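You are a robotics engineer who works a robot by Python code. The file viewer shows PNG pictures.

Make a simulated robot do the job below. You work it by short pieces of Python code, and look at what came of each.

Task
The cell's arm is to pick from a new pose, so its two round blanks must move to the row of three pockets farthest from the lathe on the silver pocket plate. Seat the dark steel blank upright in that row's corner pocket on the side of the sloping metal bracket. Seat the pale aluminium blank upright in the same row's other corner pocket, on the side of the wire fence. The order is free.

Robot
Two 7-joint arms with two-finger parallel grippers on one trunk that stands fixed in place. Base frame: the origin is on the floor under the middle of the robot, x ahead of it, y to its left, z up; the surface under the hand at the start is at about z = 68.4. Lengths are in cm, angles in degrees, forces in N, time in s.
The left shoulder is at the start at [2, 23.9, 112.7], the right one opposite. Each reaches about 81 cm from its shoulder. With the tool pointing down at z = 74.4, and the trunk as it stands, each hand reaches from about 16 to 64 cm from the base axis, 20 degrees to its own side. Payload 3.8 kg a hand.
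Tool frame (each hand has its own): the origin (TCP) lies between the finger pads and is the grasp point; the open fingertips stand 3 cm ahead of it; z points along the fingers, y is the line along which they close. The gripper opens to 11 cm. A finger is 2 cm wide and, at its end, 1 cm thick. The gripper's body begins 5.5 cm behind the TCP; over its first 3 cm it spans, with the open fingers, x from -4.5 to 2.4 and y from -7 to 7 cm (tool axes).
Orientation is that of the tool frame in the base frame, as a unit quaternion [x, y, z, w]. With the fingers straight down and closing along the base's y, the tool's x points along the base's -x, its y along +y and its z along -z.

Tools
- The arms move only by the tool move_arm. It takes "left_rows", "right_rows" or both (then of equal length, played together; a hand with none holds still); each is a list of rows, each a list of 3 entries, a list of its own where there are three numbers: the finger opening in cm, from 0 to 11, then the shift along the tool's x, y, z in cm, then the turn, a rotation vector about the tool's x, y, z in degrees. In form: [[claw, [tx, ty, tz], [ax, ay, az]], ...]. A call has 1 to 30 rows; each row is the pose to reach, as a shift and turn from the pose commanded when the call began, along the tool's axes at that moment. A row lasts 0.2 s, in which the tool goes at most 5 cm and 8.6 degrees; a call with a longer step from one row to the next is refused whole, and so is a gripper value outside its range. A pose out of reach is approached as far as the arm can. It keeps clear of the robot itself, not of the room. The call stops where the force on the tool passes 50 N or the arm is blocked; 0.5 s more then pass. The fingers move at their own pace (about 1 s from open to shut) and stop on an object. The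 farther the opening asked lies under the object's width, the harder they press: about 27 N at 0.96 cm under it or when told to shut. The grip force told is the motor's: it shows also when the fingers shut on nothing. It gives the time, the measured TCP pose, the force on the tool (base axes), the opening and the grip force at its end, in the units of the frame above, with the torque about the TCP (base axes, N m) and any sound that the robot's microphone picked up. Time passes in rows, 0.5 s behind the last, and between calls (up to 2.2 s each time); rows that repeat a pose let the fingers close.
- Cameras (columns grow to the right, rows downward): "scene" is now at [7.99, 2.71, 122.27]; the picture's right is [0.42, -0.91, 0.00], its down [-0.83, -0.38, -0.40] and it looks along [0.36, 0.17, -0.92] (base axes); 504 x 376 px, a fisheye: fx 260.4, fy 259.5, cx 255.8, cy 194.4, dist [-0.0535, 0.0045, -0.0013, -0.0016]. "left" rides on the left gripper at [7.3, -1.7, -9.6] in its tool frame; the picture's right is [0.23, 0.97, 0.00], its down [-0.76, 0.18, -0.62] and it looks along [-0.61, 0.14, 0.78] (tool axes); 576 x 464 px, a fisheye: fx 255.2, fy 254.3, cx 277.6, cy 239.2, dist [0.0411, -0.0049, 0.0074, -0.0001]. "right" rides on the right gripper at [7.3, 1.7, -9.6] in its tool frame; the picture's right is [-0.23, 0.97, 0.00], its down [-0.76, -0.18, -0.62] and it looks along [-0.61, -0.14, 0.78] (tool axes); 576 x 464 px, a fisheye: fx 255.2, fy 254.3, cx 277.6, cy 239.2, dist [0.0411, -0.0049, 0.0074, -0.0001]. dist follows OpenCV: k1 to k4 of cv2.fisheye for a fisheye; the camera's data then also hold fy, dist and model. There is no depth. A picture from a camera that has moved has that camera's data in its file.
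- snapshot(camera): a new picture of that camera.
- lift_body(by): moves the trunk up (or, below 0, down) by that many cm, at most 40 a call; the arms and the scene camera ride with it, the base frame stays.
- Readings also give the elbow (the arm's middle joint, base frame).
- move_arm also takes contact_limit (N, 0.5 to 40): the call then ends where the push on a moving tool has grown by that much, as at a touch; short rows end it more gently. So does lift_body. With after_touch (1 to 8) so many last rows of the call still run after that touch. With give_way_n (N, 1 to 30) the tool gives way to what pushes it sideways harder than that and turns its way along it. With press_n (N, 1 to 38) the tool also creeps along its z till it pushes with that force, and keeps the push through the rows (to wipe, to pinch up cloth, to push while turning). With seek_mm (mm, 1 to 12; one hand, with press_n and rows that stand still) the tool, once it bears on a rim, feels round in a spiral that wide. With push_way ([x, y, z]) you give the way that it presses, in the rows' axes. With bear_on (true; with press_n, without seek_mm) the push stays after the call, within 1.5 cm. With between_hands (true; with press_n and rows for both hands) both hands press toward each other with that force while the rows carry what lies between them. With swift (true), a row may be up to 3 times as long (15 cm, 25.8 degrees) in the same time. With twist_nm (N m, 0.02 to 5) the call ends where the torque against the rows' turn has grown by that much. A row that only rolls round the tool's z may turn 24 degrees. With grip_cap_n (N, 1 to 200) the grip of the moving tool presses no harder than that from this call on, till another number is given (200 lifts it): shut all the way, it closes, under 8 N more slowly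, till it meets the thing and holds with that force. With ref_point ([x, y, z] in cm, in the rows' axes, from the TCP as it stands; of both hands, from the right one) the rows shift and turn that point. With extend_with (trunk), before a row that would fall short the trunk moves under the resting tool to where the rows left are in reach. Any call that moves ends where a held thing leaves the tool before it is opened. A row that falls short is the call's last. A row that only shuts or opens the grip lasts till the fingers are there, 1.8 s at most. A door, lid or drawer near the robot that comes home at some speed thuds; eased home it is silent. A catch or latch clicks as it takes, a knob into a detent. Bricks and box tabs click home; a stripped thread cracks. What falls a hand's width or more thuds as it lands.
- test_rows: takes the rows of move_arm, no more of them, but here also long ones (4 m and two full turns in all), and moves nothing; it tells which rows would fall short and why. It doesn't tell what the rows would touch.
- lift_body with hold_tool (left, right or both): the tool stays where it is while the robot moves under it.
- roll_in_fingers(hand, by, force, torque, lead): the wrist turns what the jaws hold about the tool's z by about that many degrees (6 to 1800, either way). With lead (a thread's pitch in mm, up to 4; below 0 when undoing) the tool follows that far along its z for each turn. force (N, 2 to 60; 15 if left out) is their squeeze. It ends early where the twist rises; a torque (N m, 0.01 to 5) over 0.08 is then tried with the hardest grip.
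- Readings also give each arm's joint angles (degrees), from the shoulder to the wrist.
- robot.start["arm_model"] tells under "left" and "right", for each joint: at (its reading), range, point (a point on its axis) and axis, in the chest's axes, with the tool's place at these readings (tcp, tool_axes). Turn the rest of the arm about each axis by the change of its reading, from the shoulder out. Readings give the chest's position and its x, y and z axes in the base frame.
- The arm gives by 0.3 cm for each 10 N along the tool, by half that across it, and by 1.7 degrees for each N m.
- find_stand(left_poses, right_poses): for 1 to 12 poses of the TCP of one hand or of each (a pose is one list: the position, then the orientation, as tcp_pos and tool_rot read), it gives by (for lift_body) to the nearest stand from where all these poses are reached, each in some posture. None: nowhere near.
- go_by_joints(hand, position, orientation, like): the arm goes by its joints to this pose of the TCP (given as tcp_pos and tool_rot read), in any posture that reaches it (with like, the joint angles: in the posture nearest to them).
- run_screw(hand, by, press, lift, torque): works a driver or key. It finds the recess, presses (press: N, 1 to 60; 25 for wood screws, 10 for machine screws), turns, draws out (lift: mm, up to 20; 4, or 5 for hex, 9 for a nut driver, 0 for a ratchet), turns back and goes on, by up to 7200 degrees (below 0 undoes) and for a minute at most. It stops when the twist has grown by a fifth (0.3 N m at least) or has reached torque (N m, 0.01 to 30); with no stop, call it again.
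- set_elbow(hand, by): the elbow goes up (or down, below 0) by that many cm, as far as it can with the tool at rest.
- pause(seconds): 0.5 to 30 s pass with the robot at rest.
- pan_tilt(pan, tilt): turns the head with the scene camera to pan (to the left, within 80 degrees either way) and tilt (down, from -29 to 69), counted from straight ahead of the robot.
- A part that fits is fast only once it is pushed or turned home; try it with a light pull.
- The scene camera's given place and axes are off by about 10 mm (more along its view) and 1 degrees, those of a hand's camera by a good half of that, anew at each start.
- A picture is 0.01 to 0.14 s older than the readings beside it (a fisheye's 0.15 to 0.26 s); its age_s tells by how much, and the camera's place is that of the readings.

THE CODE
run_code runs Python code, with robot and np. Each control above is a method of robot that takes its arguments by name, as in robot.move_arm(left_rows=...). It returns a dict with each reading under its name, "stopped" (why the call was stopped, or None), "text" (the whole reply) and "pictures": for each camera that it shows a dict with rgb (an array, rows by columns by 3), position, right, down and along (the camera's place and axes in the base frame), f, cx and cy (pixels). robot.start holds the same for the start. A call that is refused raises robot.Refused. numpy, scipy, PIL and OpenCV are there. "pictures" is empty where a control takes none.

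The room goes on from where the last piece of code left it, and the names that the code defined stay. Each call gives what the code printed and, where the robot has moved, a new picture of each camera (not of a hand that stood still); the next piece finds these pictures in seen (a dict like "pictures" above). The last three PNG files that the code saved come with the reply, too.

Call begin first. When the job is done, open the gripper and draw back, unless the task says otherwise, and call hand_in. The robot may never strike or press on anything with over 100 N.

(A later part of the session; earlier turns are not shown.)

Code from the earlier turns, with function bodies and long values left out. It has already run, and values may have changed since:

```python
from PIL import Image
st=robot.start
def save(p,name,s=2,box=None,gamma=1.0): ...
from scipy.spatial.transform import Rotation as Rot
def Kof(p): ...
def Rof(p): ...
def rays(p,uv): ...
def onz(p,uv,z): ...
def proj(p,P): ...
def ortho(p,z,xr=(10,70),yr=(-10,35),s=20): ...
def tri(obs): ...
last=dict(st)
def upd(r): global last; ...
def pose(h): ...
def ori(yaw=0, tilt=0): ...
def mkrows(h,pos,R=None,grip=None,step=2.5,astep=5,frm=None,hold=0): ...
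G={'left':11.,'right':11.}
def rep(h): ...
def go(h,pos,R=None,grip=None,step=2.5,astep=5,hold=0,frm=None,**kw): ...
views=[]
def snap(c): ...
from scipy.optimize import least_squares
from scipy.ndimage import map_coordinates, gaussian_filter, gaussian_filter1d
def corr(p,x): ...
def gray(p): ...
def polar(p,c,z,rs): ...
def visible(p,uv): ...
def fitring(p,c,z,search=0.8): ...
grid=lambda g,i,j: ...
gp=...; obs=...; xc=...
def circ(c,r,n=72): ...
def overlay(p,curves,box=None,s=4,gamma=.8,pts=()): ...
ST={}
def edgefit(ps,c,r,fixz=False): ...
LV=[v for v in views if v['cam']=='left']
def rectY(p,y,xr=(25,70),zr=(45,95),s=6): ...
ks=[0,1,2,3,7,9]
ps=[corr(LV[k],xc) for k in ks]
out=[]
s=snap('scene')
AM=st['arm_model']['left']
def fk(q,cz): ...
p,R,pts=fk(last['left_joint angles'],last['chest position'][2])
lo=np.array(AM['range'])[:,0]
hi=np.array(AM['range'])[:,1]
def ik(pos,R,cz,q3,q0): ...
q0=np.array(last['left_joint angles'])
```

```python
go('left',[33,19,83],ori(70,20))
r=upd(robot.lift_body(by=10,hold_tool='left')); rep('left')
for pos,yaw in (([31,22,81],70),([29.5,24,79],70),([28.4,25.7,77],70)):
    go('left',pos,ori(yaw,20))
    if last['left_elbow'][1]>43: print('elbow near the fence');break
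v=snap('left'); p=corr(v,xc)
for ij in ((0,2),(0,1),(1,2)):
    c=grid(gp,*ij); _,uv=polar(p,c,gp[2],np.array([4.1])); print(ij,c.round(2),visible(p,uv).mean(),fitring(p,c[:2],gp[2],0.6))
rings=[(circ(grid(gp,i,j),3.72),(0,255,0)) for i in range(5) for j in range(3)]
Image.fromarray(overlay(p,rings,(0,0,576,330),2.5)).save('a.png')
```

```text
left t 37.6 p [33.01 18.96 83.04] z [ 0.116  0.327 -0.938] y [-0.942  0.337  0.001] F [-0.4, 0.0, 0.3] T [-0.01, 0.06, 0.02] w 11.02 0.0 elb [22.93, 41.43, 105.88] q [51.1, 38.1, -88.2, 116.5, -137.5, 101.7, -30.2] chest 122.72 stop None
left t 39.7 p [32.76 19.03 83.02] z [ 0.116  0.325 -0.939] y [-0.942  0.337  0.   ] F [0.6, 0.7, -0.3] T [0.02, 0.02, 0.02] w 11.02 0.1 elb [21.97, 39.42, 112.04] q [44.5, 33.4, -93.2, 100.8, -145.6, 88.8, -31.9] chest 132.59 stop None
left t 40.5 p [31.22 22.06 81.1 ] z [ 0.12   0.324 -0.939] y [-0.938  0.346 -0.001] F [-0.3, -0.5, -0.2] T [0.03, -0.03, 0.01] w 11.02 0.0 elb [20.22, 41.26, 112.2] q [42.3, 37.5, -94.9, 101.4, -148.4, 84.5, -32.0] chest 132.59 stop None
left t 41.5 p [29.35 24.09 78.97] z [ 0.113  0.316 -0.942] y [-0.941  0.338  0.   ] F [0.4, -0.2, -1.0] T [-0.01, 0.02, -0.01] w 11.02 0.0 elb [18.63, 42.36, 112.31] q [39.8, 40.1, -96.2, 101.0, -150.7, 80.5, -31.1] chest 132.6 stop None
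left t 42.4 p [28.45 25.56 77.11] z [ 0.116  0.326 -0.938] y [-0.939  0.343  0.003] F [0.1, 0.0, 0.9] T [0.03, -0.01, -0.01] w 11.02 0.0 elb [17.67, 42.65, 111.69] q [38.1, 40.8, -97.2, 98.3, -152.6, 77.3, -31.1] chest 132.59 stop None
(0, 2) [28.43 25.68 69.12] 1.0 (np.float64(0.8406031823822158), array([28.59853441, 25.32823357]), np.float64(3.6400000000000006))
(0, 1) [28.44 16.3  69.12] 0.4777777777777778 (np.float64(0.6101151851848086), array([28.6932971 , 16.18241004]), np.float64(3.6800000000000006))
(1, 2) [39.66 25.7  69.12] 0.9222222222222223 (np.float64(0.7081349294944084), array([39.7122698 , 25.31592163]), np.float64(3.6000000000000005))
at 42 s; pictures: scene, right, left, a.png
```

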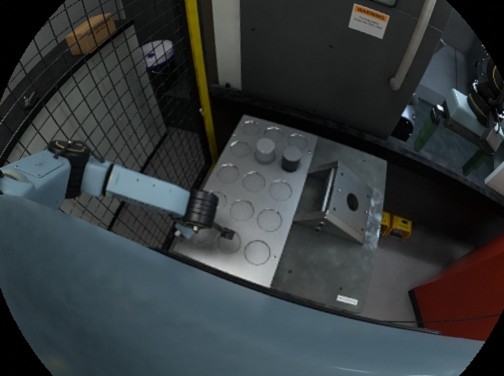

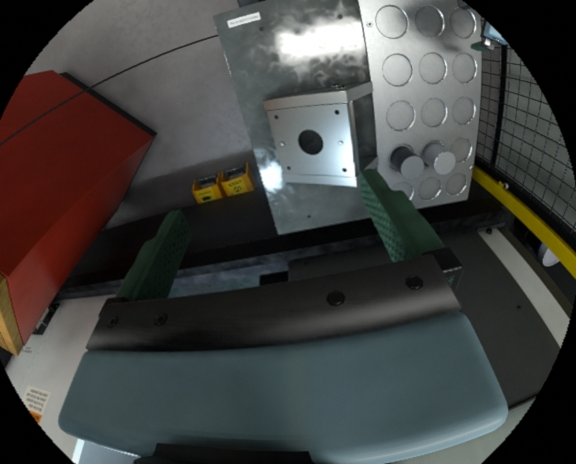

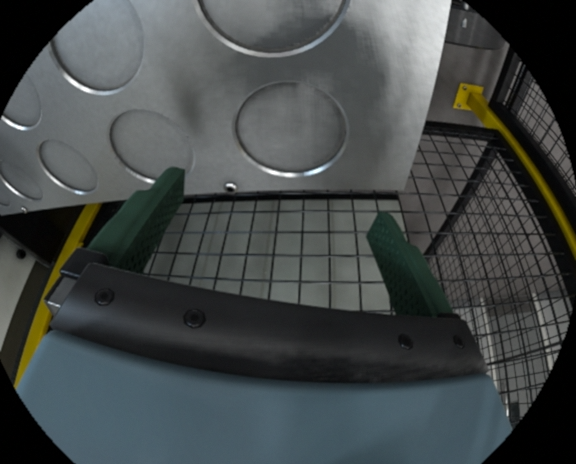

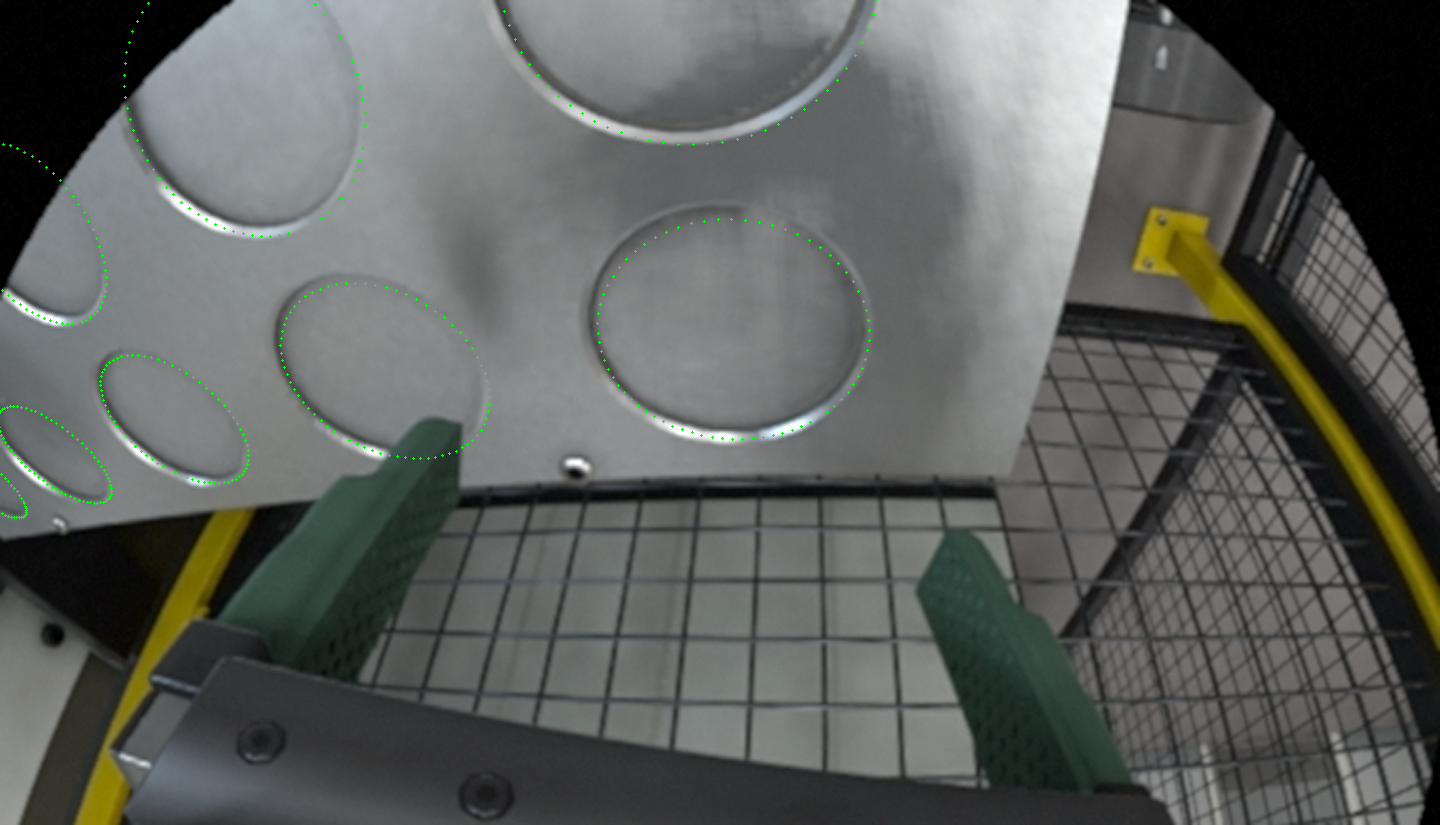

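```python
def detect(p0,search=0.5,cells=None):
    gray(p0); p=corr(p0,xc); o=[]
    for i,j in (cells or [(i,j) for i in range(3) for j in range(3)]+[(3,2)]):
        c=grid(gp,i,j); _,uv=polar(p,c,gp[2],np.array([4.1]))
        if visible(p,uv).mean()<0.8: continue
        s,cc,rr=fitring(p,c[:2],gp[2],search)
        if s>0.55: o.append((i,j,proj(p,[cc[0],cc[1],gp[2]])[0],s,rr))
    return o
def bundle():
    global xc,gp,PV
    n=len(LV)
    def cams(x):
        out=[]
        for k,p in enumerate(LV):
            q=corr(p,x[:6]); e=x[12+6*k:18+6*k]; t=p['tcp'][0]; Rr=Rot.from_rotvec(np.radians(e[3:]))
            q['position']=t+Rr.apply(q['position']-t)+e[:3]
            for a in('right','down','along'): q[a]=Rr.apply(q[a])
            out.append(q)
        return out
    def res(x):
        ps=cams(x); E=x[12:].reshape(n,6)
        r=[(proj(ps[k],grid(x[6:12],i,j))[0]-uv)/0.5 for k,i,j,uv,s,rr in obs]
        return np.concatenate(r+[x[:3]/0.4,x[3:6]/0.5,(E[:,:3]/0.09).ravel(),(E[:,3:]/0.15).ravel()])
    sol=least_squares(res,np.r_[xc,gp,np.zeros(6*n)],loss='soft_l1')
    xc,gp=sol.x[:6],sol.x[6:12]; PV=cams(sol.x)
    print(len(obs),'cam',xc.round(2),'grid',gp.round(2),'rms px',0.5*np.sqrt((sol.fun[:2*len(obs)]**2).mean()))
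    print(np.sqrt(np.diag(np.linalg.inv(sol.jac.T@sol.jac)))[:12].round(2)); print(sol.x[12:].reshape(n,6).round(2))
go('left',[33,19,84],ori(60,20)); snap('left')
go('left',[40,16,85],ori(25,20)); snap('left')
r=upd(robot.lift_body(by=-10,hold_tool='left')); rep('left')
go('left',[48,15,85],ori(-5,20))
r=upd(robot.lift_body(by=-11,hold_tool='left')); rep('left'); snap('left')
LV=[v for v in views if v['cam']=='left']
obs=[(k,)+o for k,p in enumerate(LV) for o in detect(p)]
bundle()
```

```text
left t 43.7 p [33.12 18.87 84.04] z [ 0.172  0.297 -0.939] y [-0.865  0.502  0.   ] F [0.1, 0.5, 0.0] T [-0.02, 0.02, 0.03] w 11.02 0.0 elb [21.87, 40.12, 113.31] q [46.7, 35.2, -95.7, 104.6, -147.0, 87.3, -39.2] chest 132.59 stop None
left t 45.5 p [39.86 16.1  85.  ] z [ 0.307  0.143 -0.941] y [-0.422  0.907 -0.   ] F [-0.5, -0.1, 0.5] T [-0.01, 0.01, -0.03] w 11.02 0.2 elb [25.15, 38.98, 115.93] q [55.8, 32.7, -101.7, 98.7, -146.2, 72.4, -71.3] chest 132.59 stop None
left t 47.7 p [39.79 16.15 85.05] z [ 0.307  0.145 -0.941] y [-0.426  0.905  0.001] F [-0.5, -0.2, 0.1] T [0.04, -0.01, 0.0] w 11.02 0.0 elb [26.34, 41.37, 110.53] q [64.5, 37.9, -97.5, 113.5, -137.6, 83.6, -71.5] chest 122.66 stop None
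left t 49.5 p [47.92 15.02 84.92] z [ 0.344 -0.033 -0.939] y [0.097 0.995 0.001] F [0.1, -0.1, -0.6] T [0.01, 0.01, -0.01] w 11.02 0.0 elb [28.26, 40.26, 113.25] q [70.5, 35.9, -99.8, 98.8, -129.7, 63.6, -110.5] chest 122.66 stop None
left t 51.8 p [47.89 14.93 85.01] z [ 0.345 -0.034 -0.938] y [ 0.096  0.995 -0.001] F [0.3, 0.9, 1.4] T [0.03, 0.01, -0.01] w 11.02 0.1 elb [28.05, 42.48, 107.31] q [80.8, 39.6, -94.7, 108.1, -119.0, 73.9, -112.0] chest 111.83 stop None
81 cam [-0.12  0.25  0.31  0.36 -0.26 -0.72] grid [2.859e+01 6.950e+00 6.871e+01 2.000e-02 1.114e+01 9.320e+00] rms px 0.4682260113763106
[0.08 0.19 0.16 0.15 0.19 0.16 0.07 0.07 0.26 0.21 0.05 0.04]
[[-0.   -0.01  0.05 -0.03  0.   -0.01]
 [-0.07  0.01  0.12  0.04  0.1  -0.01]
 [ 0.06  0.01  0.   -0.01 -0.06  0.09]
 [ 0.23  0.04 -0.04  0.01 -0.03 -0.4 ]
 [ 0.02  0.03  0.04 -0.04  0.01  0.17]
 [ 0.05 -0.03 -0.03 -0.1  -0.03 -0.8 ]
 [-0.17 -0.06 -0.03  0.02  0.01  0.65]
 [-0.05 -0.1  -0.02 -0.11  0.03  0.03]
 [ 0.02 -0.04 -0.01 -0.04 -0.01 -0.02]
 [ 0.11  0.06  0.03  0.07  0.02 -0.13]
 [-0.04 -0.08  0.03 -0.02 -0.05 -0.07]
 [-0.03  0.22 -0.17  0.05  0.06  0.03]
 [-0.17  0.22 -0.03  0.03  0.15  0.52]
 [ 0.04 -0.06  0.02 -0.07 -0.02  0.01]]
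at 52 s; pictures: scene, right, left
```

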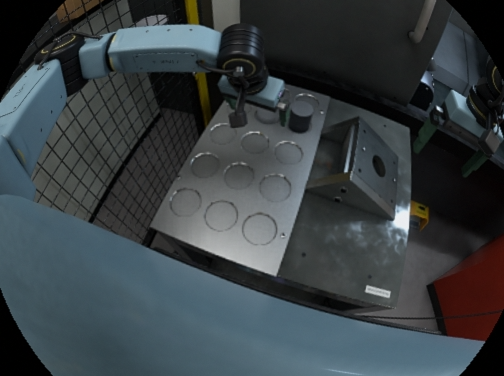

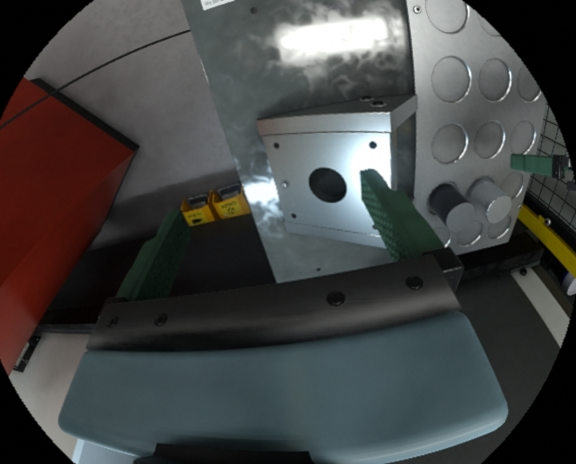

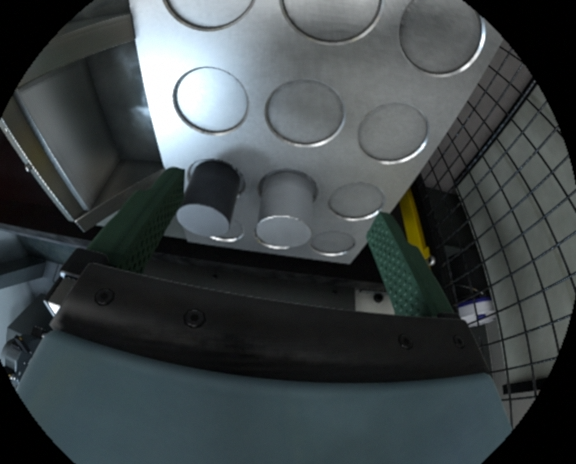

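```python
def still(c='left'):
    upd(robot.pause(seconds=0.7)); return snap(c)
Ra=ori(-10,20); za=Ra.apply([0,0,1])
A=np.array([62.1,16.3,73.0])
go('left',A-za*9,Ra,grip=8.0,hold=4); v=still(); p=corr(v,xc)
for name in ('alu','steel'):
    x=edgefit([p,corr(LV[13],xc),corr(LV[1],xc),corr(LV[8],xc)],np.r_[ST[name][:2],75.5],3.15); print(name,x.round(2)); ST[name]=x
    print('  this view',edgefit([p],x[:3],x[3],True).round(2))
def tips(w):
    t,R=pose('left'); return t+R.apply([[x,s*w/2,z] for s in(-1,1) for x in(-1,1) for z in np.linspace(-3,3,13)])
rings=[(circ(grid(gp,i,j),3.72),(0,255,0)) for i in range(5) for j in range(3)]
cur=[(circ(ST[n][:3],ST[n][3]),(255,0,0)) for n in ST]+rings+[(tips(last['left_grip_width']),(255,255,0))]
Image.fromarray(overlay(p,cur,(100,30,460,320),4,gamma=.7)).save('a.png')
```

```text
left t 53.6 p [59.1  16.74 81.21] z [ 0.339 -0.054 -0.939] y [0.167 0.986 0.003] F [-0.4, 0.0, -0.8] T [-0.01, 0.0, -0.02] w 8.02 0.2 elb [30.88, 37.22, 105.54] q [78.1, 29.6, -93.7, 75.7, -111.7, 62.8, -137.6] chest 111.83 stop None
alu [62.27 16.43 75.16  3.19]
  this view [62.17 16.43 75.16  3.23]
steel [62.26  6.98 75.27  3.18]
  this view [62.23  6.95 75.28  3.21]
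at 54 s; pictures: scene, left, a.png
```

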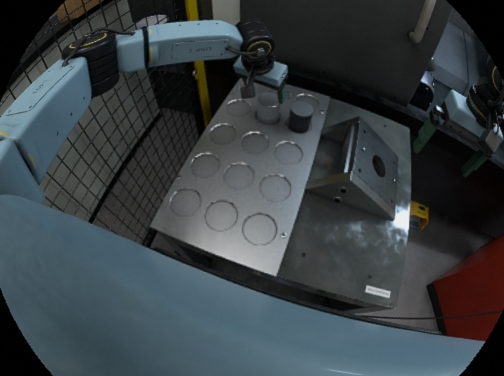

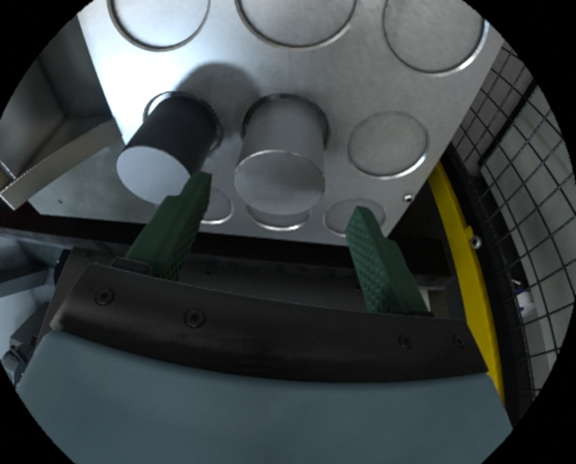

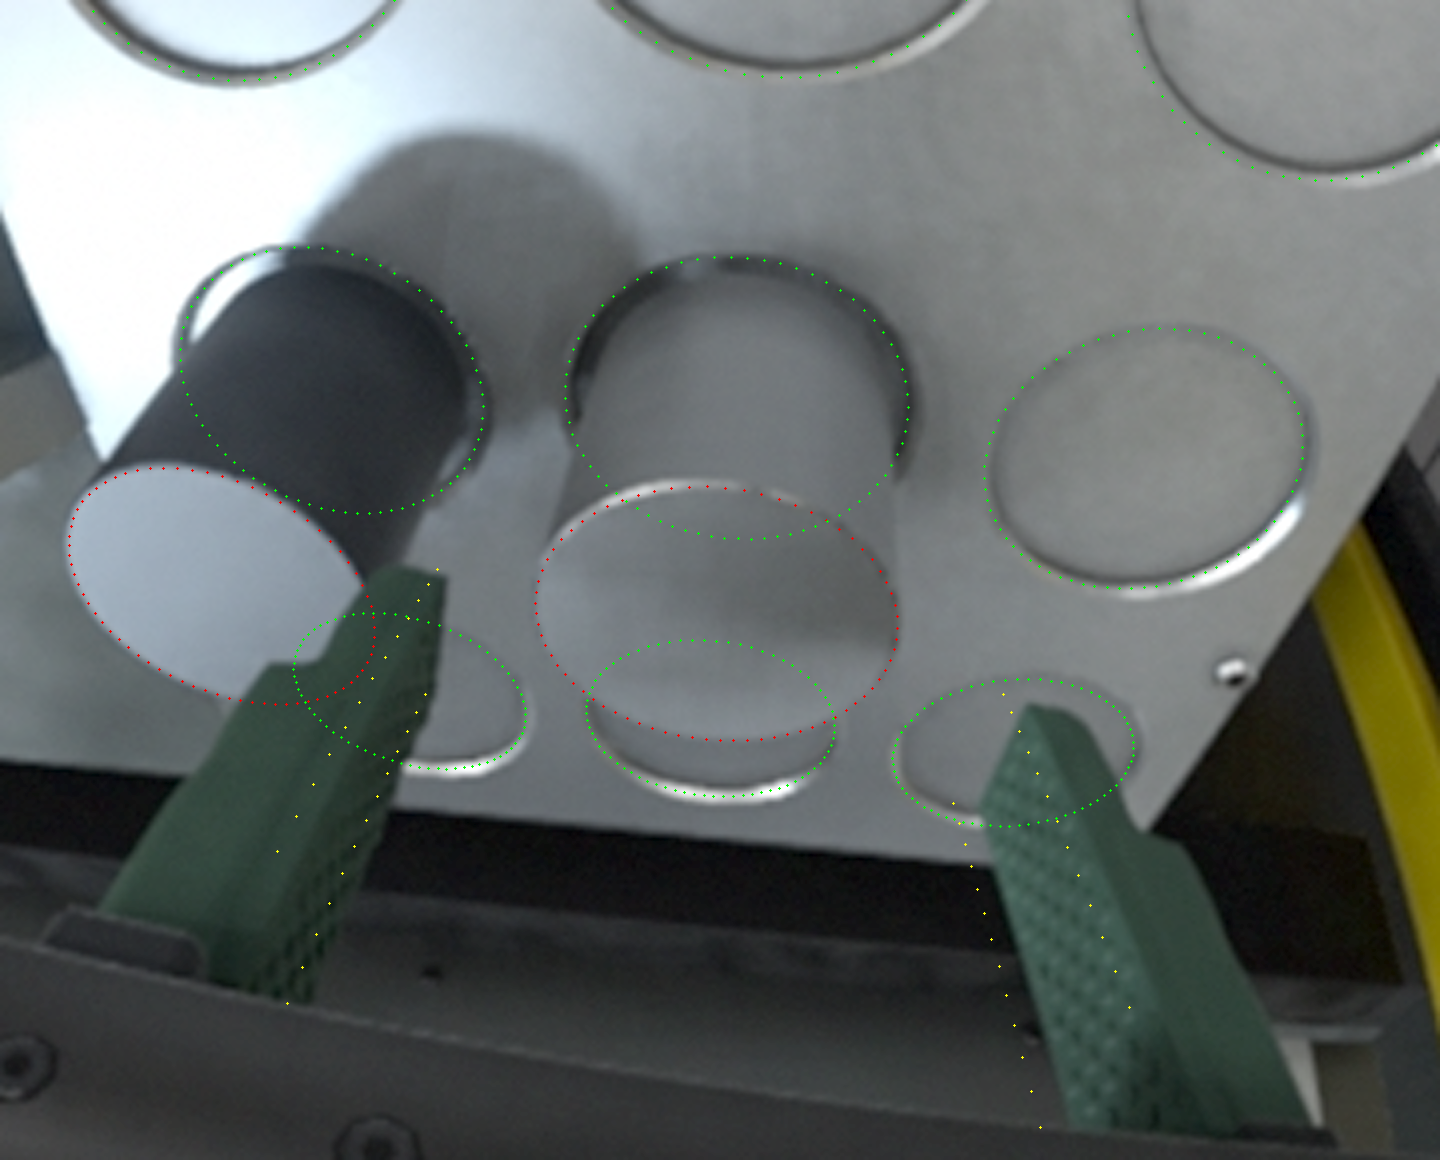

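```python
FT=[(8.02,1,-1,(210.9,173.9)),(8.02,1,1,(356.6,205.6)),(8.02,-1,1,(344.6,231.6)),(11.02,1,-1,(184.5,168.9)),(11.02,1,1,(379.3,211.3)),(11.02,-1,1,(366.5,235.7))]
def bundle():
    global xc,gp,PV
    n=len(LV)
    def cams(x):
        out=[]
        for k,p in enumerate(LV):
            q=corr(p,x[:6]); e=x[15+6*k:21+6*k]; t=p['tcp'][0]; Rr=Rot.from_rotvec(np.radians(e[3:]))
            q['position']=t+Rr.apply(q['position']-t)+e[:3]
            for a in('right','down','along'): q[a]=Rr.apply(q[a])
            out.append(q)
        return out
    def ft(x):
        p=corr(LV[14],x[:6]); t,R=LV[14]['tcp']
        return np.concatenate([proj(p,t+R.apply([sx*(1+x[12]),sy*(w/2+x[13]),3+x[14]]))[0]-uv for w,sx,sy,uv in FT])
    def res(x):
        ps=cams(x); E=x[15:].reshape(n,6)
        r=[(proj(ps[k],grid(x[6:12],i,j))[0]-uv)/0.5 for k,i,j,uv,s,rr in obs]
        return np.concatenate(r+[ft(x)/0.7,x[12:15]/0.08,x[:3]/0.4,x[3:6]/0.5,(E[:,:3]/0.09).ravel(),(E[:,3:]/[0.15,0.15,0.35]).ravel()])
    sol=least_squares(res,np.r_[xc,gp,np.zeros(3+6*n)],loss='soft_l1')
    xc,gp=sol.x[:6],sol.x[6:12]; PV=cams(sol.x)
    print(len(obs),'cam',xc.round(2),'grid',gp.round(2).tolist(),'finger',sol.x[12:15].round(2),'ft',ft(sol.x).round(1),'rms px',0.5*np.sqrt((sol.fun[:2*len(obs)]**2).mean()))
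    print(np.sqrt(np.diag(np.linalg.inv(sol.jac.T@sol.jac)))[:12].round(2)); print(sol.x[15:].reshape(n,6).round(2)[-6:])
Ra=ori(-22,20); za=Ra.apply([0,0,1])
go('left',A-za*8,Ra,hold=2); v=still()
LV=[v for v in views if v['cam']=='left']; print(len(LV))
obs+= [(k,)+o for k in (14,15) for o in detect(LV[k])]
bundle(); p=corr(v,xc)
for name in ('alu','steel'):
    x=edgefit([PV[k] for k in (1,8,13,14,15)],ST[name][:3],3.2); print(name,x.round(2)); ST[name]=x
    print('  this view',edgefit([p],x[:3],x[3],True).round(2))
rings=[(circ(grid(gp,i,j),3.72),(0,255,0)) for i in range(5) for j in range(3)]
cur=[(circ(ST[n][:3],ST[n][3]),(255,0,0)) for n in ST]+rings+[(tips(last['left_grip_width']),(255,255,0))]
Image.fromarray(overlay(p,cur,(100,30,460,320),4,gamma=.7)).save('a.png')
```

```text
left t 55.6 p [59.59 17.47 80.65] z [ 0.313 -0.134 -0.94 ] y [ 0.38   0.925 -0.005] F [-0.6, 0.0, 0.2] T [0.0, 0.0, 0.04] w 8.02 0.0 elb [30.54, 37.72, 105.19] q [77.1, 30.6, -92.8, 72.8, -105.9, 59.2, -156.0] chest 111.83 stop None
16
83 cam [-0.36  0.18  0.44  0.41 -0.35 -0.5 ] grid [28.71, 6.86, 68.7, -0.17, 11.08, 9.28] finger [-0.06  0.09 -0.03] ft [ 0.  -0.2 -0.  -0.1 -0.2 -0.3 -0.5  0.  -0.3  0.1 -0.5  0.3] rms px 0.4392086022555959
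[0.05 0.07 0.1  0.15 0.16 0.12 0.07 0.06 0.15 0.15 0.05 0.04]
[[-0.11 -0.2   0.04 -0.03 -0.11 -0.1 ]
 [-0.12  0.12 -0.16  0.05  0.08  0.09]
 [-0.22  0.22 -0.03  0.04  0.17  0.63]
 [ 0.03 -0.04  0.01 -0.07 -0.01  0.08]
 [ 0.04 -0.06  0.   -0.03 -0.02 -0.13]
 [ 0.04 -0.06  0.01 -0.03 -0.02 -0.11]]
alu [62.04 16.08 75.32  3.15]
  this view [61.94 16.13 75.32  3.16]
steel [62.07  6.77 75.35  3.14]
  this view [ 62.01   6.84 173.23   3.17]
at 56 s; pictures: scene, left, a.png
```

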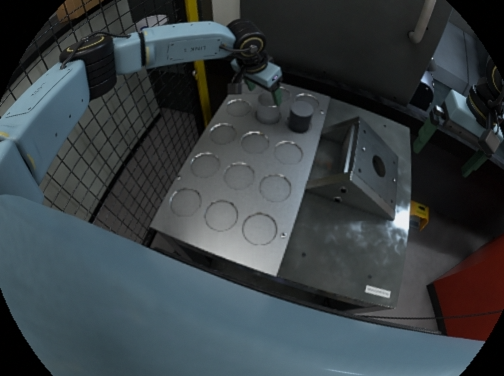

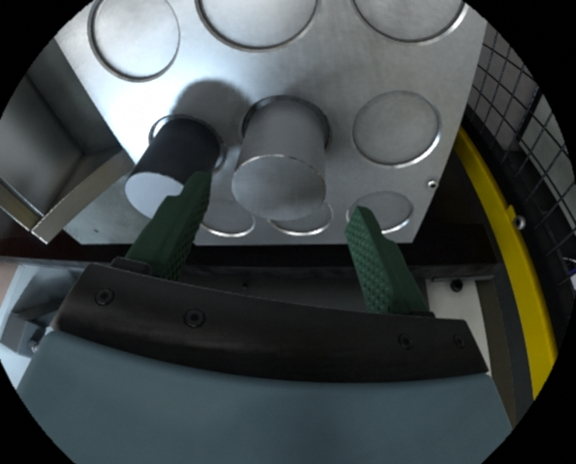

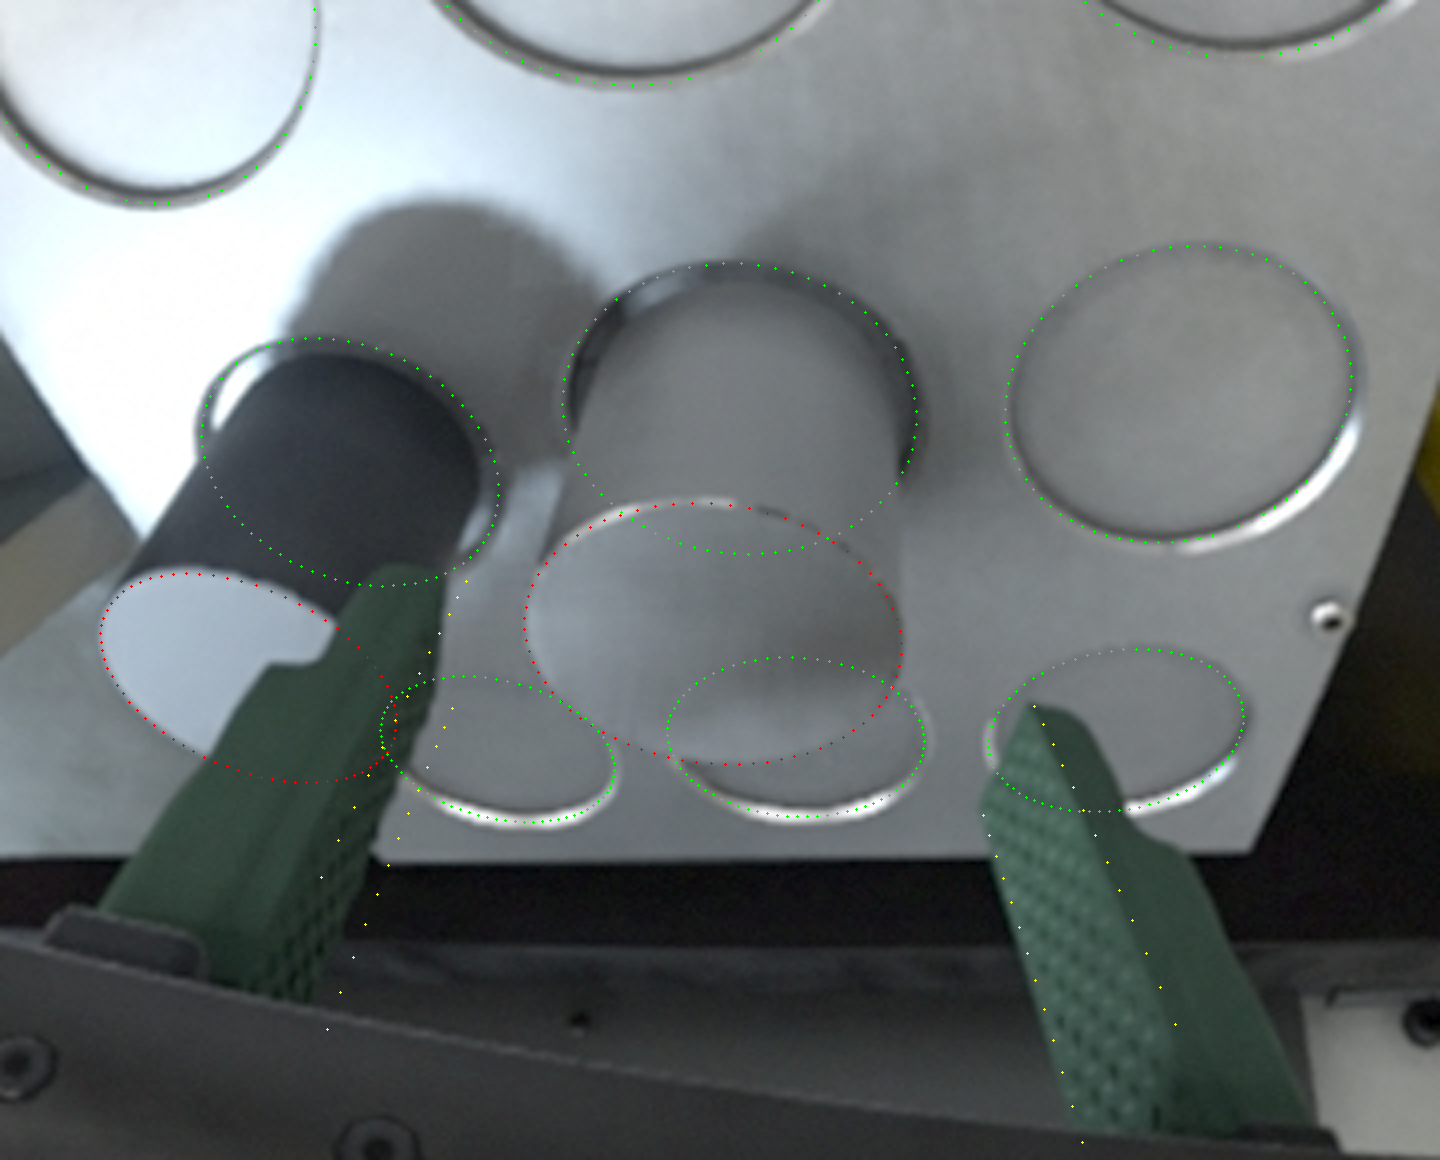

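```python
M=[]
for p in LV:
    t,R=p['tcp']; pos=R.inv().apply(p['position']-t); Rc=R.inv()*Rot.from_matrix(Rof(p)); M.append((pos,Rc))
Rm=Rot.concatenate([m[1] for m in M]).mean()
for pos,Rc in M: print(pos.round(2),np.degrees((Rc*Rm.inv()).as_rotvec()).round(2))
print(np.mean([m[0] for m in M],0),Rm.as_matrix().round(3))
```

```text
[ 7.21 -1.7  -9.43] [-0.11 -0.01  0.09]
[ 7.18 -1.69 -9.47] [-0.01 -0.03  0.03]
[ 7.33 -1.71 -9.54] [-0.09 -0.   -0.04]
[ 7.33 -1.79 -9.49] [-0.06  0.08 -0.09]
[ 7.24 -1.64 -9.46] [ 0.01  0.02 -0.06]
[ 7.36 -1.73 -9.51] [-0.05 -0.01  0.12]
[ 7.32 -1.5  -9.49] [ 0.07 -0.02 -0.01]
[ 7.24 -1.62 -9.47] [ 0.01 -0.03 -0.12]
[ 7.15 -1.61 -9.56] [-0.01  0.   -0.06]
[ 7.38 -1.56 -9.63] [0.07 0.04 0.13]
[ 7.27 -1.78 -9.42] [ 0.02  0.1  -0.06]
[ 7.29 -1.53 -9.48] [0.03 0.08 0.02]
[ 7.35 -1.71 -9.39] [ 0.13 -0.14 -0.04]
[ 7.32 -1.57 -9.31] [-0.06  0.    0.03]
[ 7.38 -1.5  -9.49] [ 0.12 -0.06  0.02]
[ 7.43 -1.73 -9.43] [-0.07 -0.02  0.04]
[ 7.29846225 -1.64765975 -9.47374189] [[ 0.228 -0.762 -0.607]
 [ 0.974  0.178  0.142]
 [-0.001 -0.623  0.782]]
at 56 s; pictures: none, as the robot has not moved
```

```python
MP=np.array([7.3,-1.66,-9.5]); MR=Rm
def camfrom(t,R,base):
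    q=dict(base); q['position']=t+R.apply(MP); Mx=(R*MR).as_matrix(); q['right'],q['down'],q['along']=Mx[:,0],Mx[:,1],Mx[:,2]; return q
def fuse(p):
    if p.get('fused'): return p
    t,R=p['tcp']; Rc=Rot.from_matrix(Rof(p))*MR.inv(); tc=p['position']-Rc.apply(MP)
    R2=Rot.concatenate([R,Rc]).mean(); t2=(t+tc)/2
    q=camfrom(t2,R2,p); q['tcp']=(t2,R2); q['fused']=True; return q
LV=[fuse(p) for p in LV]
bundle(); p=corr(LV[15],xc)
for name in ('alu','steel'):
    x=edgefit([PV[k] for k in (1,8,13,14,15)],ST[name][:3],3.2); print(name,x.round(2)); ST[name]=x
    for k in (14,15): print('  view',k,edgefit([corr(LV[k],xc)],x[:3],x[3],True)[[0,1,3]].round(2))
print([grid(gp,*ij).round(2) for ij in ((0,0),(0,2),(3,0),(3,1))])
```

```text
83 cam [-0.22  0.15  0.41  0.36 -0.37 -0.54] grid [28.61, 6.93, 68.66, -0.14, 11.1, 9.3] finger [-0.06  0.09 -0.04] ft [ 0.1 -0.2  0.  -0.1 -0.1 -0.3 -0.4  0.  -0.2  0.1 -0.4  0.3] rms px 0.4346697869116212
[0.04 0.07 0.1  0.14 0.16 0.12 0.06 0.06 0.15 0.15 0.04 0.04]
[[-0.04 -0.12  0.03 -0.03 -0.11 -0.09]
 [-0.14  0.2  -0.15  0.05  0.1   0.09]
 [-0.18  0.18 -0.04  0.03  0.15  0.66]
 [ 0.02 -0.02 -0.02 -0.05  0.01  0.08]
 [ 0.03 -0.03  0.   -0.02 -0.02 -0.09]
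 [-0.01 -0.08 -0.03 -0.05  0.01 -0.02]]
alu [62.   16.2  75.32  3.16]
  view 14 [61.94 16.24  3.16]
  view 15 [62.03 16.27  3.18]
steel [62.02  6.88 75.37  3.14]
  view 14 [62.01  6.94  3.14]
  view 15 [62.09  6.96  3.18]
[array([28.61,  6.93, 68.66]), array([28.66, 25.53, 68.66]), array([61.93,  6.85, 68.66]), array([61.95, 16.15, 68.66])]
at 56 s; pictures: none, as the robot has not moved
```

```python
A=np.array([62.0,16.23,72.8])
go('left',A-za*6.5,Ra,hold=2)
r=go('left',A,Ra,step=0.5,contact_limit=5)
v=fuse(still()); rep('left'); p=corr(v,xc)
print(edgefit([p],ST['alu'][:3],3.16,True).round(2), v['tcp'][0].round(2))
cur=[(circ(ST[n][:3],ST[n][3]),(255,0,0)) for n in ST]+rings
Image.fromarray(overlay(p,cur,(100,30,460,320),4,gamma=.7)).save('a.png')
```

```text
left t 57.1 p [59.89 17.04 78.89] z [ 0.322 -0.128 -0.938] y [0.371 0.929 0.001] F [0.0, 0.1, -0.1] T [0.02, -0.03, 0.0] w 8.02 0.0 elb [30.65, 36.95, 104.15] q [75.5, 28.9, -93.3, 70.1, -107.1, 57.4, -155.7] chest 111.83 stop None
left t 60.1 p [61.98 16.36 72.63] z [ 0.312 -0.127 -0.941] y [ 0.377  0.926 -0.   ] F [-0.8, -0.4, 0.6] T [0.02, 0.02, 0.01] w 8.02 0.0 elb [31.32, 31.98, 100.74] q [69.8, 19.9, -93.0, 52.2, -104.6, 51.6, -165.2] chest 111.83 stop None
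left t 60.8 p [61.98 16.35 72.67] z [ 0.312 -0.127 -0.941] y [ 0.377  0.926 -0.   ] F [0.0, -0.3, 0.2] T [-0.04, -0.02, -0.04] w 8.02 0.0 elb [31.32, 31.98, 100.74] q [69.9, 20.0, -93.0, 52.3, -104.6, 51.6, -165.2] chest 111.83 stop None
[62.   16.25 75.33  3.18] [61.92 16.29 72.71]
at 61 s; pictures: scene, left, a.png
```

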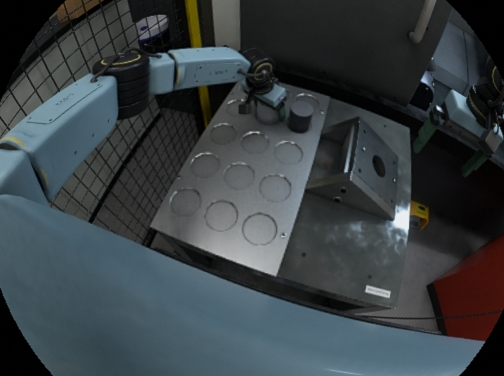

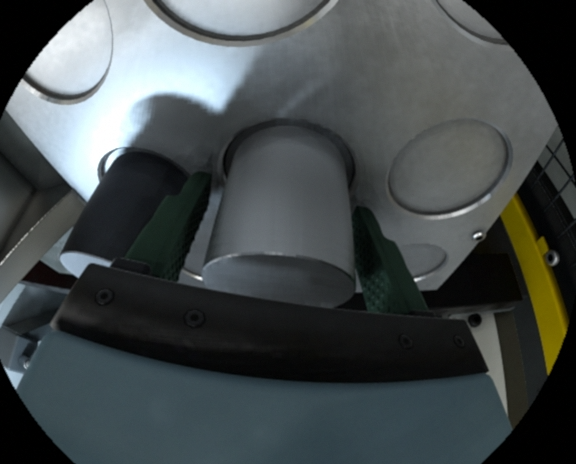

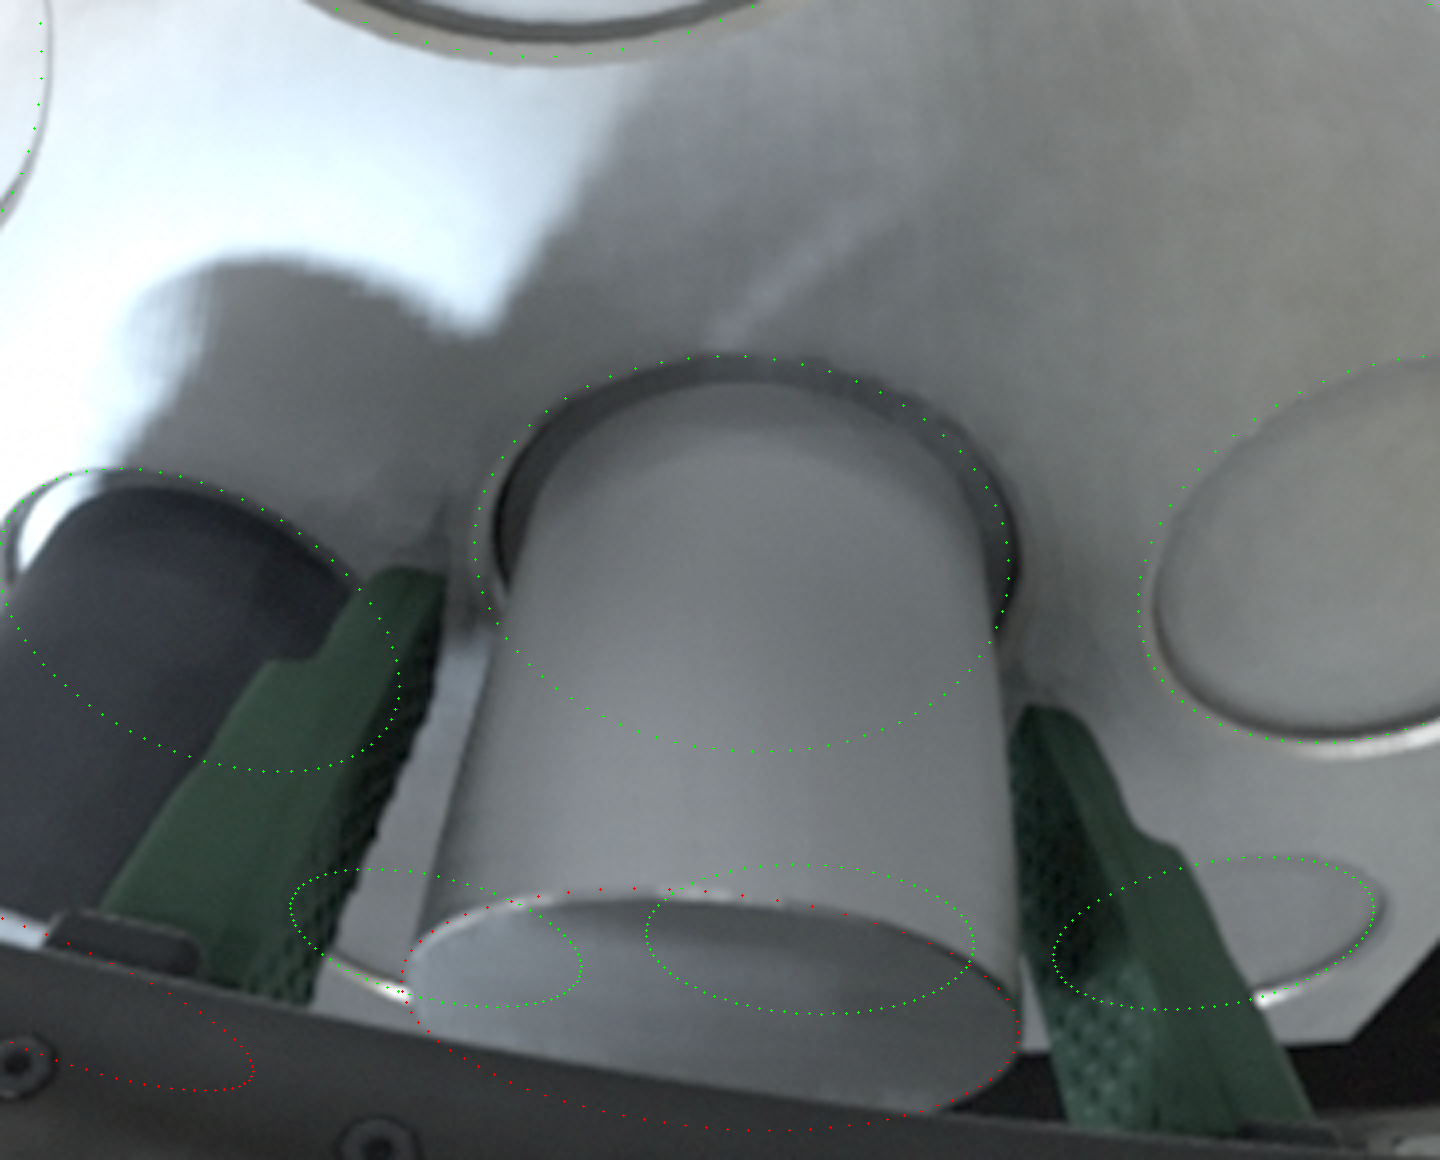

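```python
def grip(h,w,n=1,**kw):
    G[h]=w; r=upd(robot.move_arm(**{h+'_rows':[[w,[0,0,0],[0,0,0]]]*n},**kw)); rep(h); return r
def shift(h,d,step=1.0,hold=0,**kw):
    p,R=pose(h); return go(h,p+np.array(d,float),R,step=step,hold=hold,**kw)
grip('left',6.8); grip('left',0,3)
refA=fuse(still()); rep('left'); print(refA['tcp'][0])
shift('left',[0,0,2],step=0.4,hold=3)
v=fuse(still()); rep('left')
save(np.hstack([refA['rgb'][60:330,150:420],v['rgb'][60:330,150:420]]),'a.png',3,gamma=.7)
```

```text
left t 61.4 p [61.99 16.36 72.67] z [ 0.312 -0.127 -0.941] y [ 0.377  0.926 -0.   ] F [-0.3, -0.9, -0.9] T [0.0, -0.02, -0.02] w 6.77 0.1 elb [31.32, 31.98, 100.74] q [69.9, 20.0, -93.0, 52.3, -104.6, 51.6, -165.2] chest 111.83 stop None
left t 62.4 p [61.98 16.34 72.67] z [ 0.312 -0.127 -0.941] y [ 0.377  0.926 -0.   ] F [0.6, 1.4, 0.5] T [0.0, 0.01, 0.02] w 6.3 27.0 elb [31.32, 31.98, 100.74] q [69.9, 20.0, -93.0, 52.3, -104.7, 51.6, -165.1] chest 111.83 stop None
left t 63.1 p [61.98 16.34 72.67] z [ 0.312 -0.127 -0.941] y [ 0.377  0.926 -0.   ] F [1.0, 0.0, 0.8] T [0.03, -0.01, -0.03] w 6.3 27.5 elb [31.32, 31.98, 100.74] q [69.9, 20.0, -93.0, 52.3, -104.7, 51.6, -165.1] chest 111.83 stop None
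[61.92046473 16.28135179 72.71984781]
left t 64.8 p [61.99 16.45 74.8 ] z [ 0.312 -0.127 -0.941] y [ 0.377  0.926 -0.   ] F [0.1, -0.2, -6.0] T [-0.02, -0.01, -0.01] w 6.3 27.0 elb [31.59, 32.92, 101.96] q [71.8, 21.7, -92.9, 55.9, -104.7, 53.7, -163.4] chest 111.82 stop None
left t 65.5 p [61.99 16.44 74.79] z [ 0.312 -0.127 -0.941] y [ 0.377  0.926 -0.   ] F [0.2, 0.4, -5.5] T [0.02, -0.01, 0.02] w 6.3 27.1 elb [31.47, 33.14, 102.08] q [71.8, 21.7, -92.9, 55.9, -104.7, 53.7, -163.4] chest 111.85 stop None
at 66 s; pictures: scene, left, a.png
```

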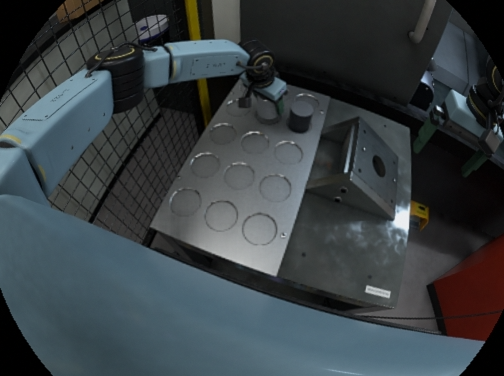

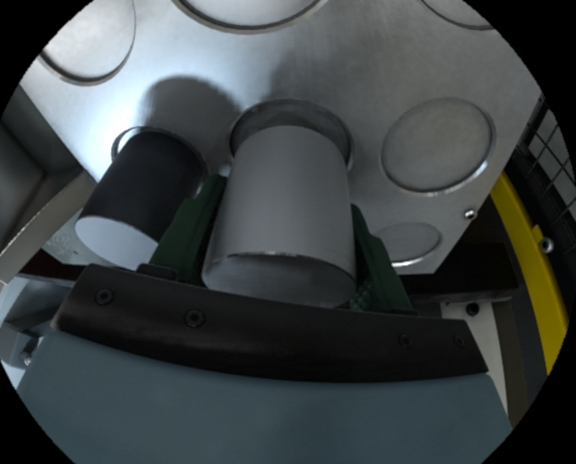

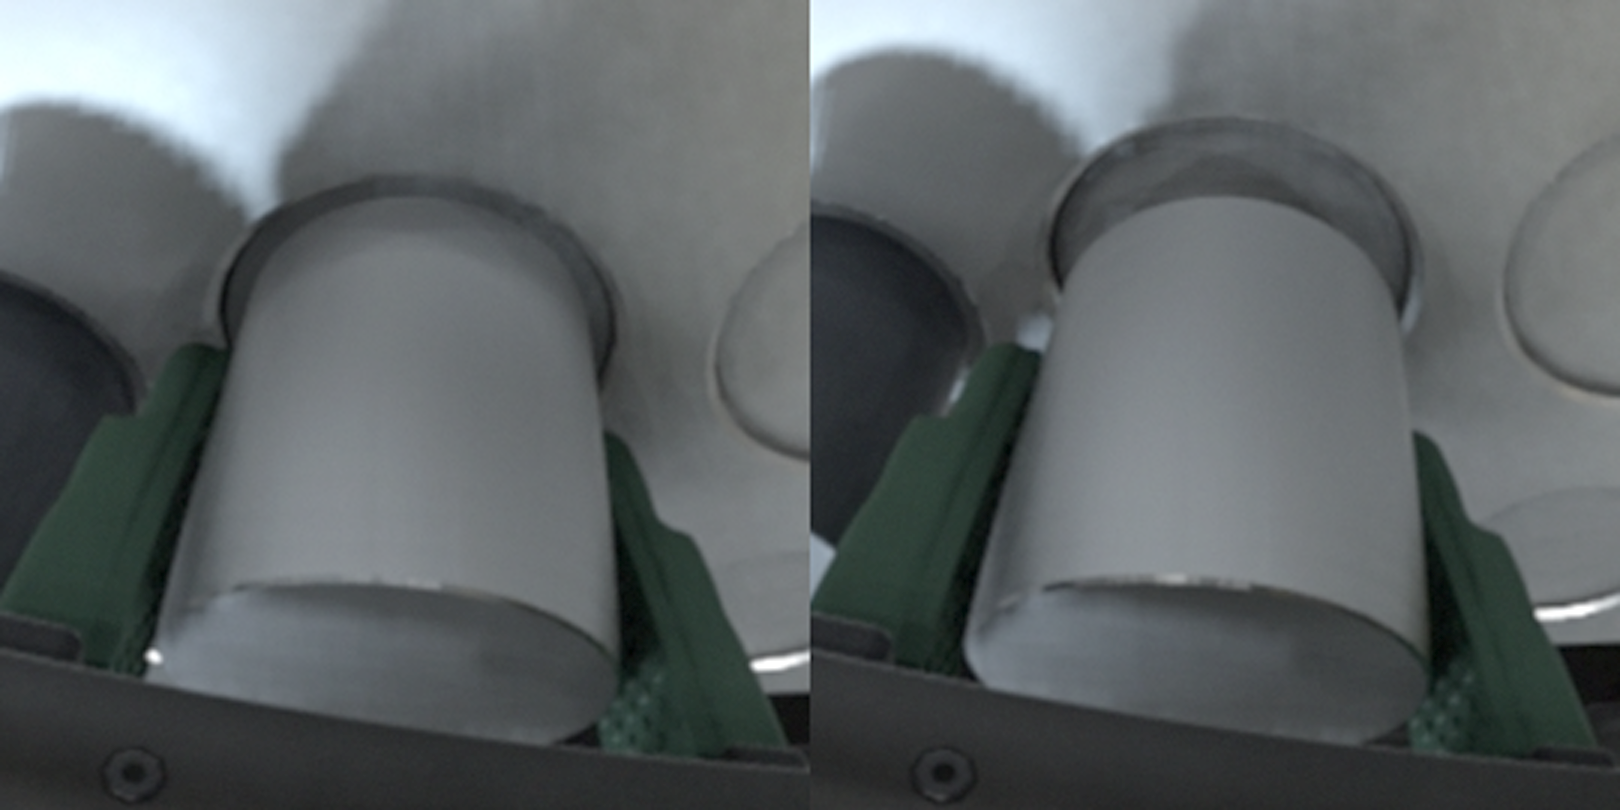

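```python
def chk():
    assert last['stopped'] is None, last['stopped']
    assert last['left_elbow'][1]<43.3, 'elbow near the fence'
    assert 6.0<last['left_grip_width']<6.5
go('left',[57,17,79],ori(-20,20),step=1.2); chk()
go('left',[49,15,79],ori(-5,20),step=1.5,astep=4); chk()
upd(robot.lift_body(by=10,hold_tool='left')); rep('left'); chk()
go('left',[40,16,79],ori(25,20),step=1.5,astep=4); chk()
upd(robot.lift_body(by=11,hold_tool='left')); rep('left'); chk()
go('left',[33,19,78],ori(65,20),step=1.5,astep=4); chk()
go('left',[30.5,22.5,77],ori(70,20),step=1.2,astep=4); chk()
TA=grid(gp,0,2)
go('left',[TA[0],TA[1],74.8],ori(70,20),step=0.8,astep=4); chk()
v2=fuse(still()); rep('left'); p=corr(v2,xc)
rings=[(circ(grid(gp,i,j),3.72),(0,255,0)) for i in range(5) for j in range(3)]
print(v2['tcp'][0].round(2),TA.round(2))
Image.fromarray(np.hstack([overlay(corr(v,xc),rings,(150,10,420,330),3,gamma=.7),overlay(p,rings,(150,10,420,330),3,gamma=.7)])).save('a.png')
```

```text
left t 67.1 p [56.99 16.82 78.95] z [ 0.318 -0.114 -0.941] y [0.344 0.939 0.002] F [0.4, -0.8, -5.9] T [0.0, -0.01, 0.0] w 6.3 27.0 elb [30.03, 39.1, 104.42] q [75.8, 32.7, -94.6, 80.0, -111.2, 59.0, -146.6] chest 111.85 stop None
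left t 68.7 p [51.01 15.49 79.1 ] z [ 0.344 -0.046 -0.938] y [0.149 0.989 0.006] F [0.6, 0.2, 0.1] T [0.03, 0.01, 0.0] w 0.0 20.9 elb [28.75, 40.63, 104.63] q [75.0, 36.3, -95.9, 96.7, -122.2, 66.1, -120.2] chest 111.86 stop stopped in row 6 (left hand): the held thing left the tool; the commanded pose is now the measured one
Traceback (most recent call last):
  File "code20", line 7, in <module>
    go('left',[49,15,79],ori(-5,20),step=1.5,astep=4); chk()
                                                       ~~~^^
  File "code20", line 3, in chk
    assert last['stopped'] is None, last['stopped']
           ^^^^^^^^^^^^^^^^^^^^^^^
AssertionError: stopped in row 6 (left hand): the held thing left the tool; the commanded pose is now the measured one
at 69 s; pictures: scene, left
```

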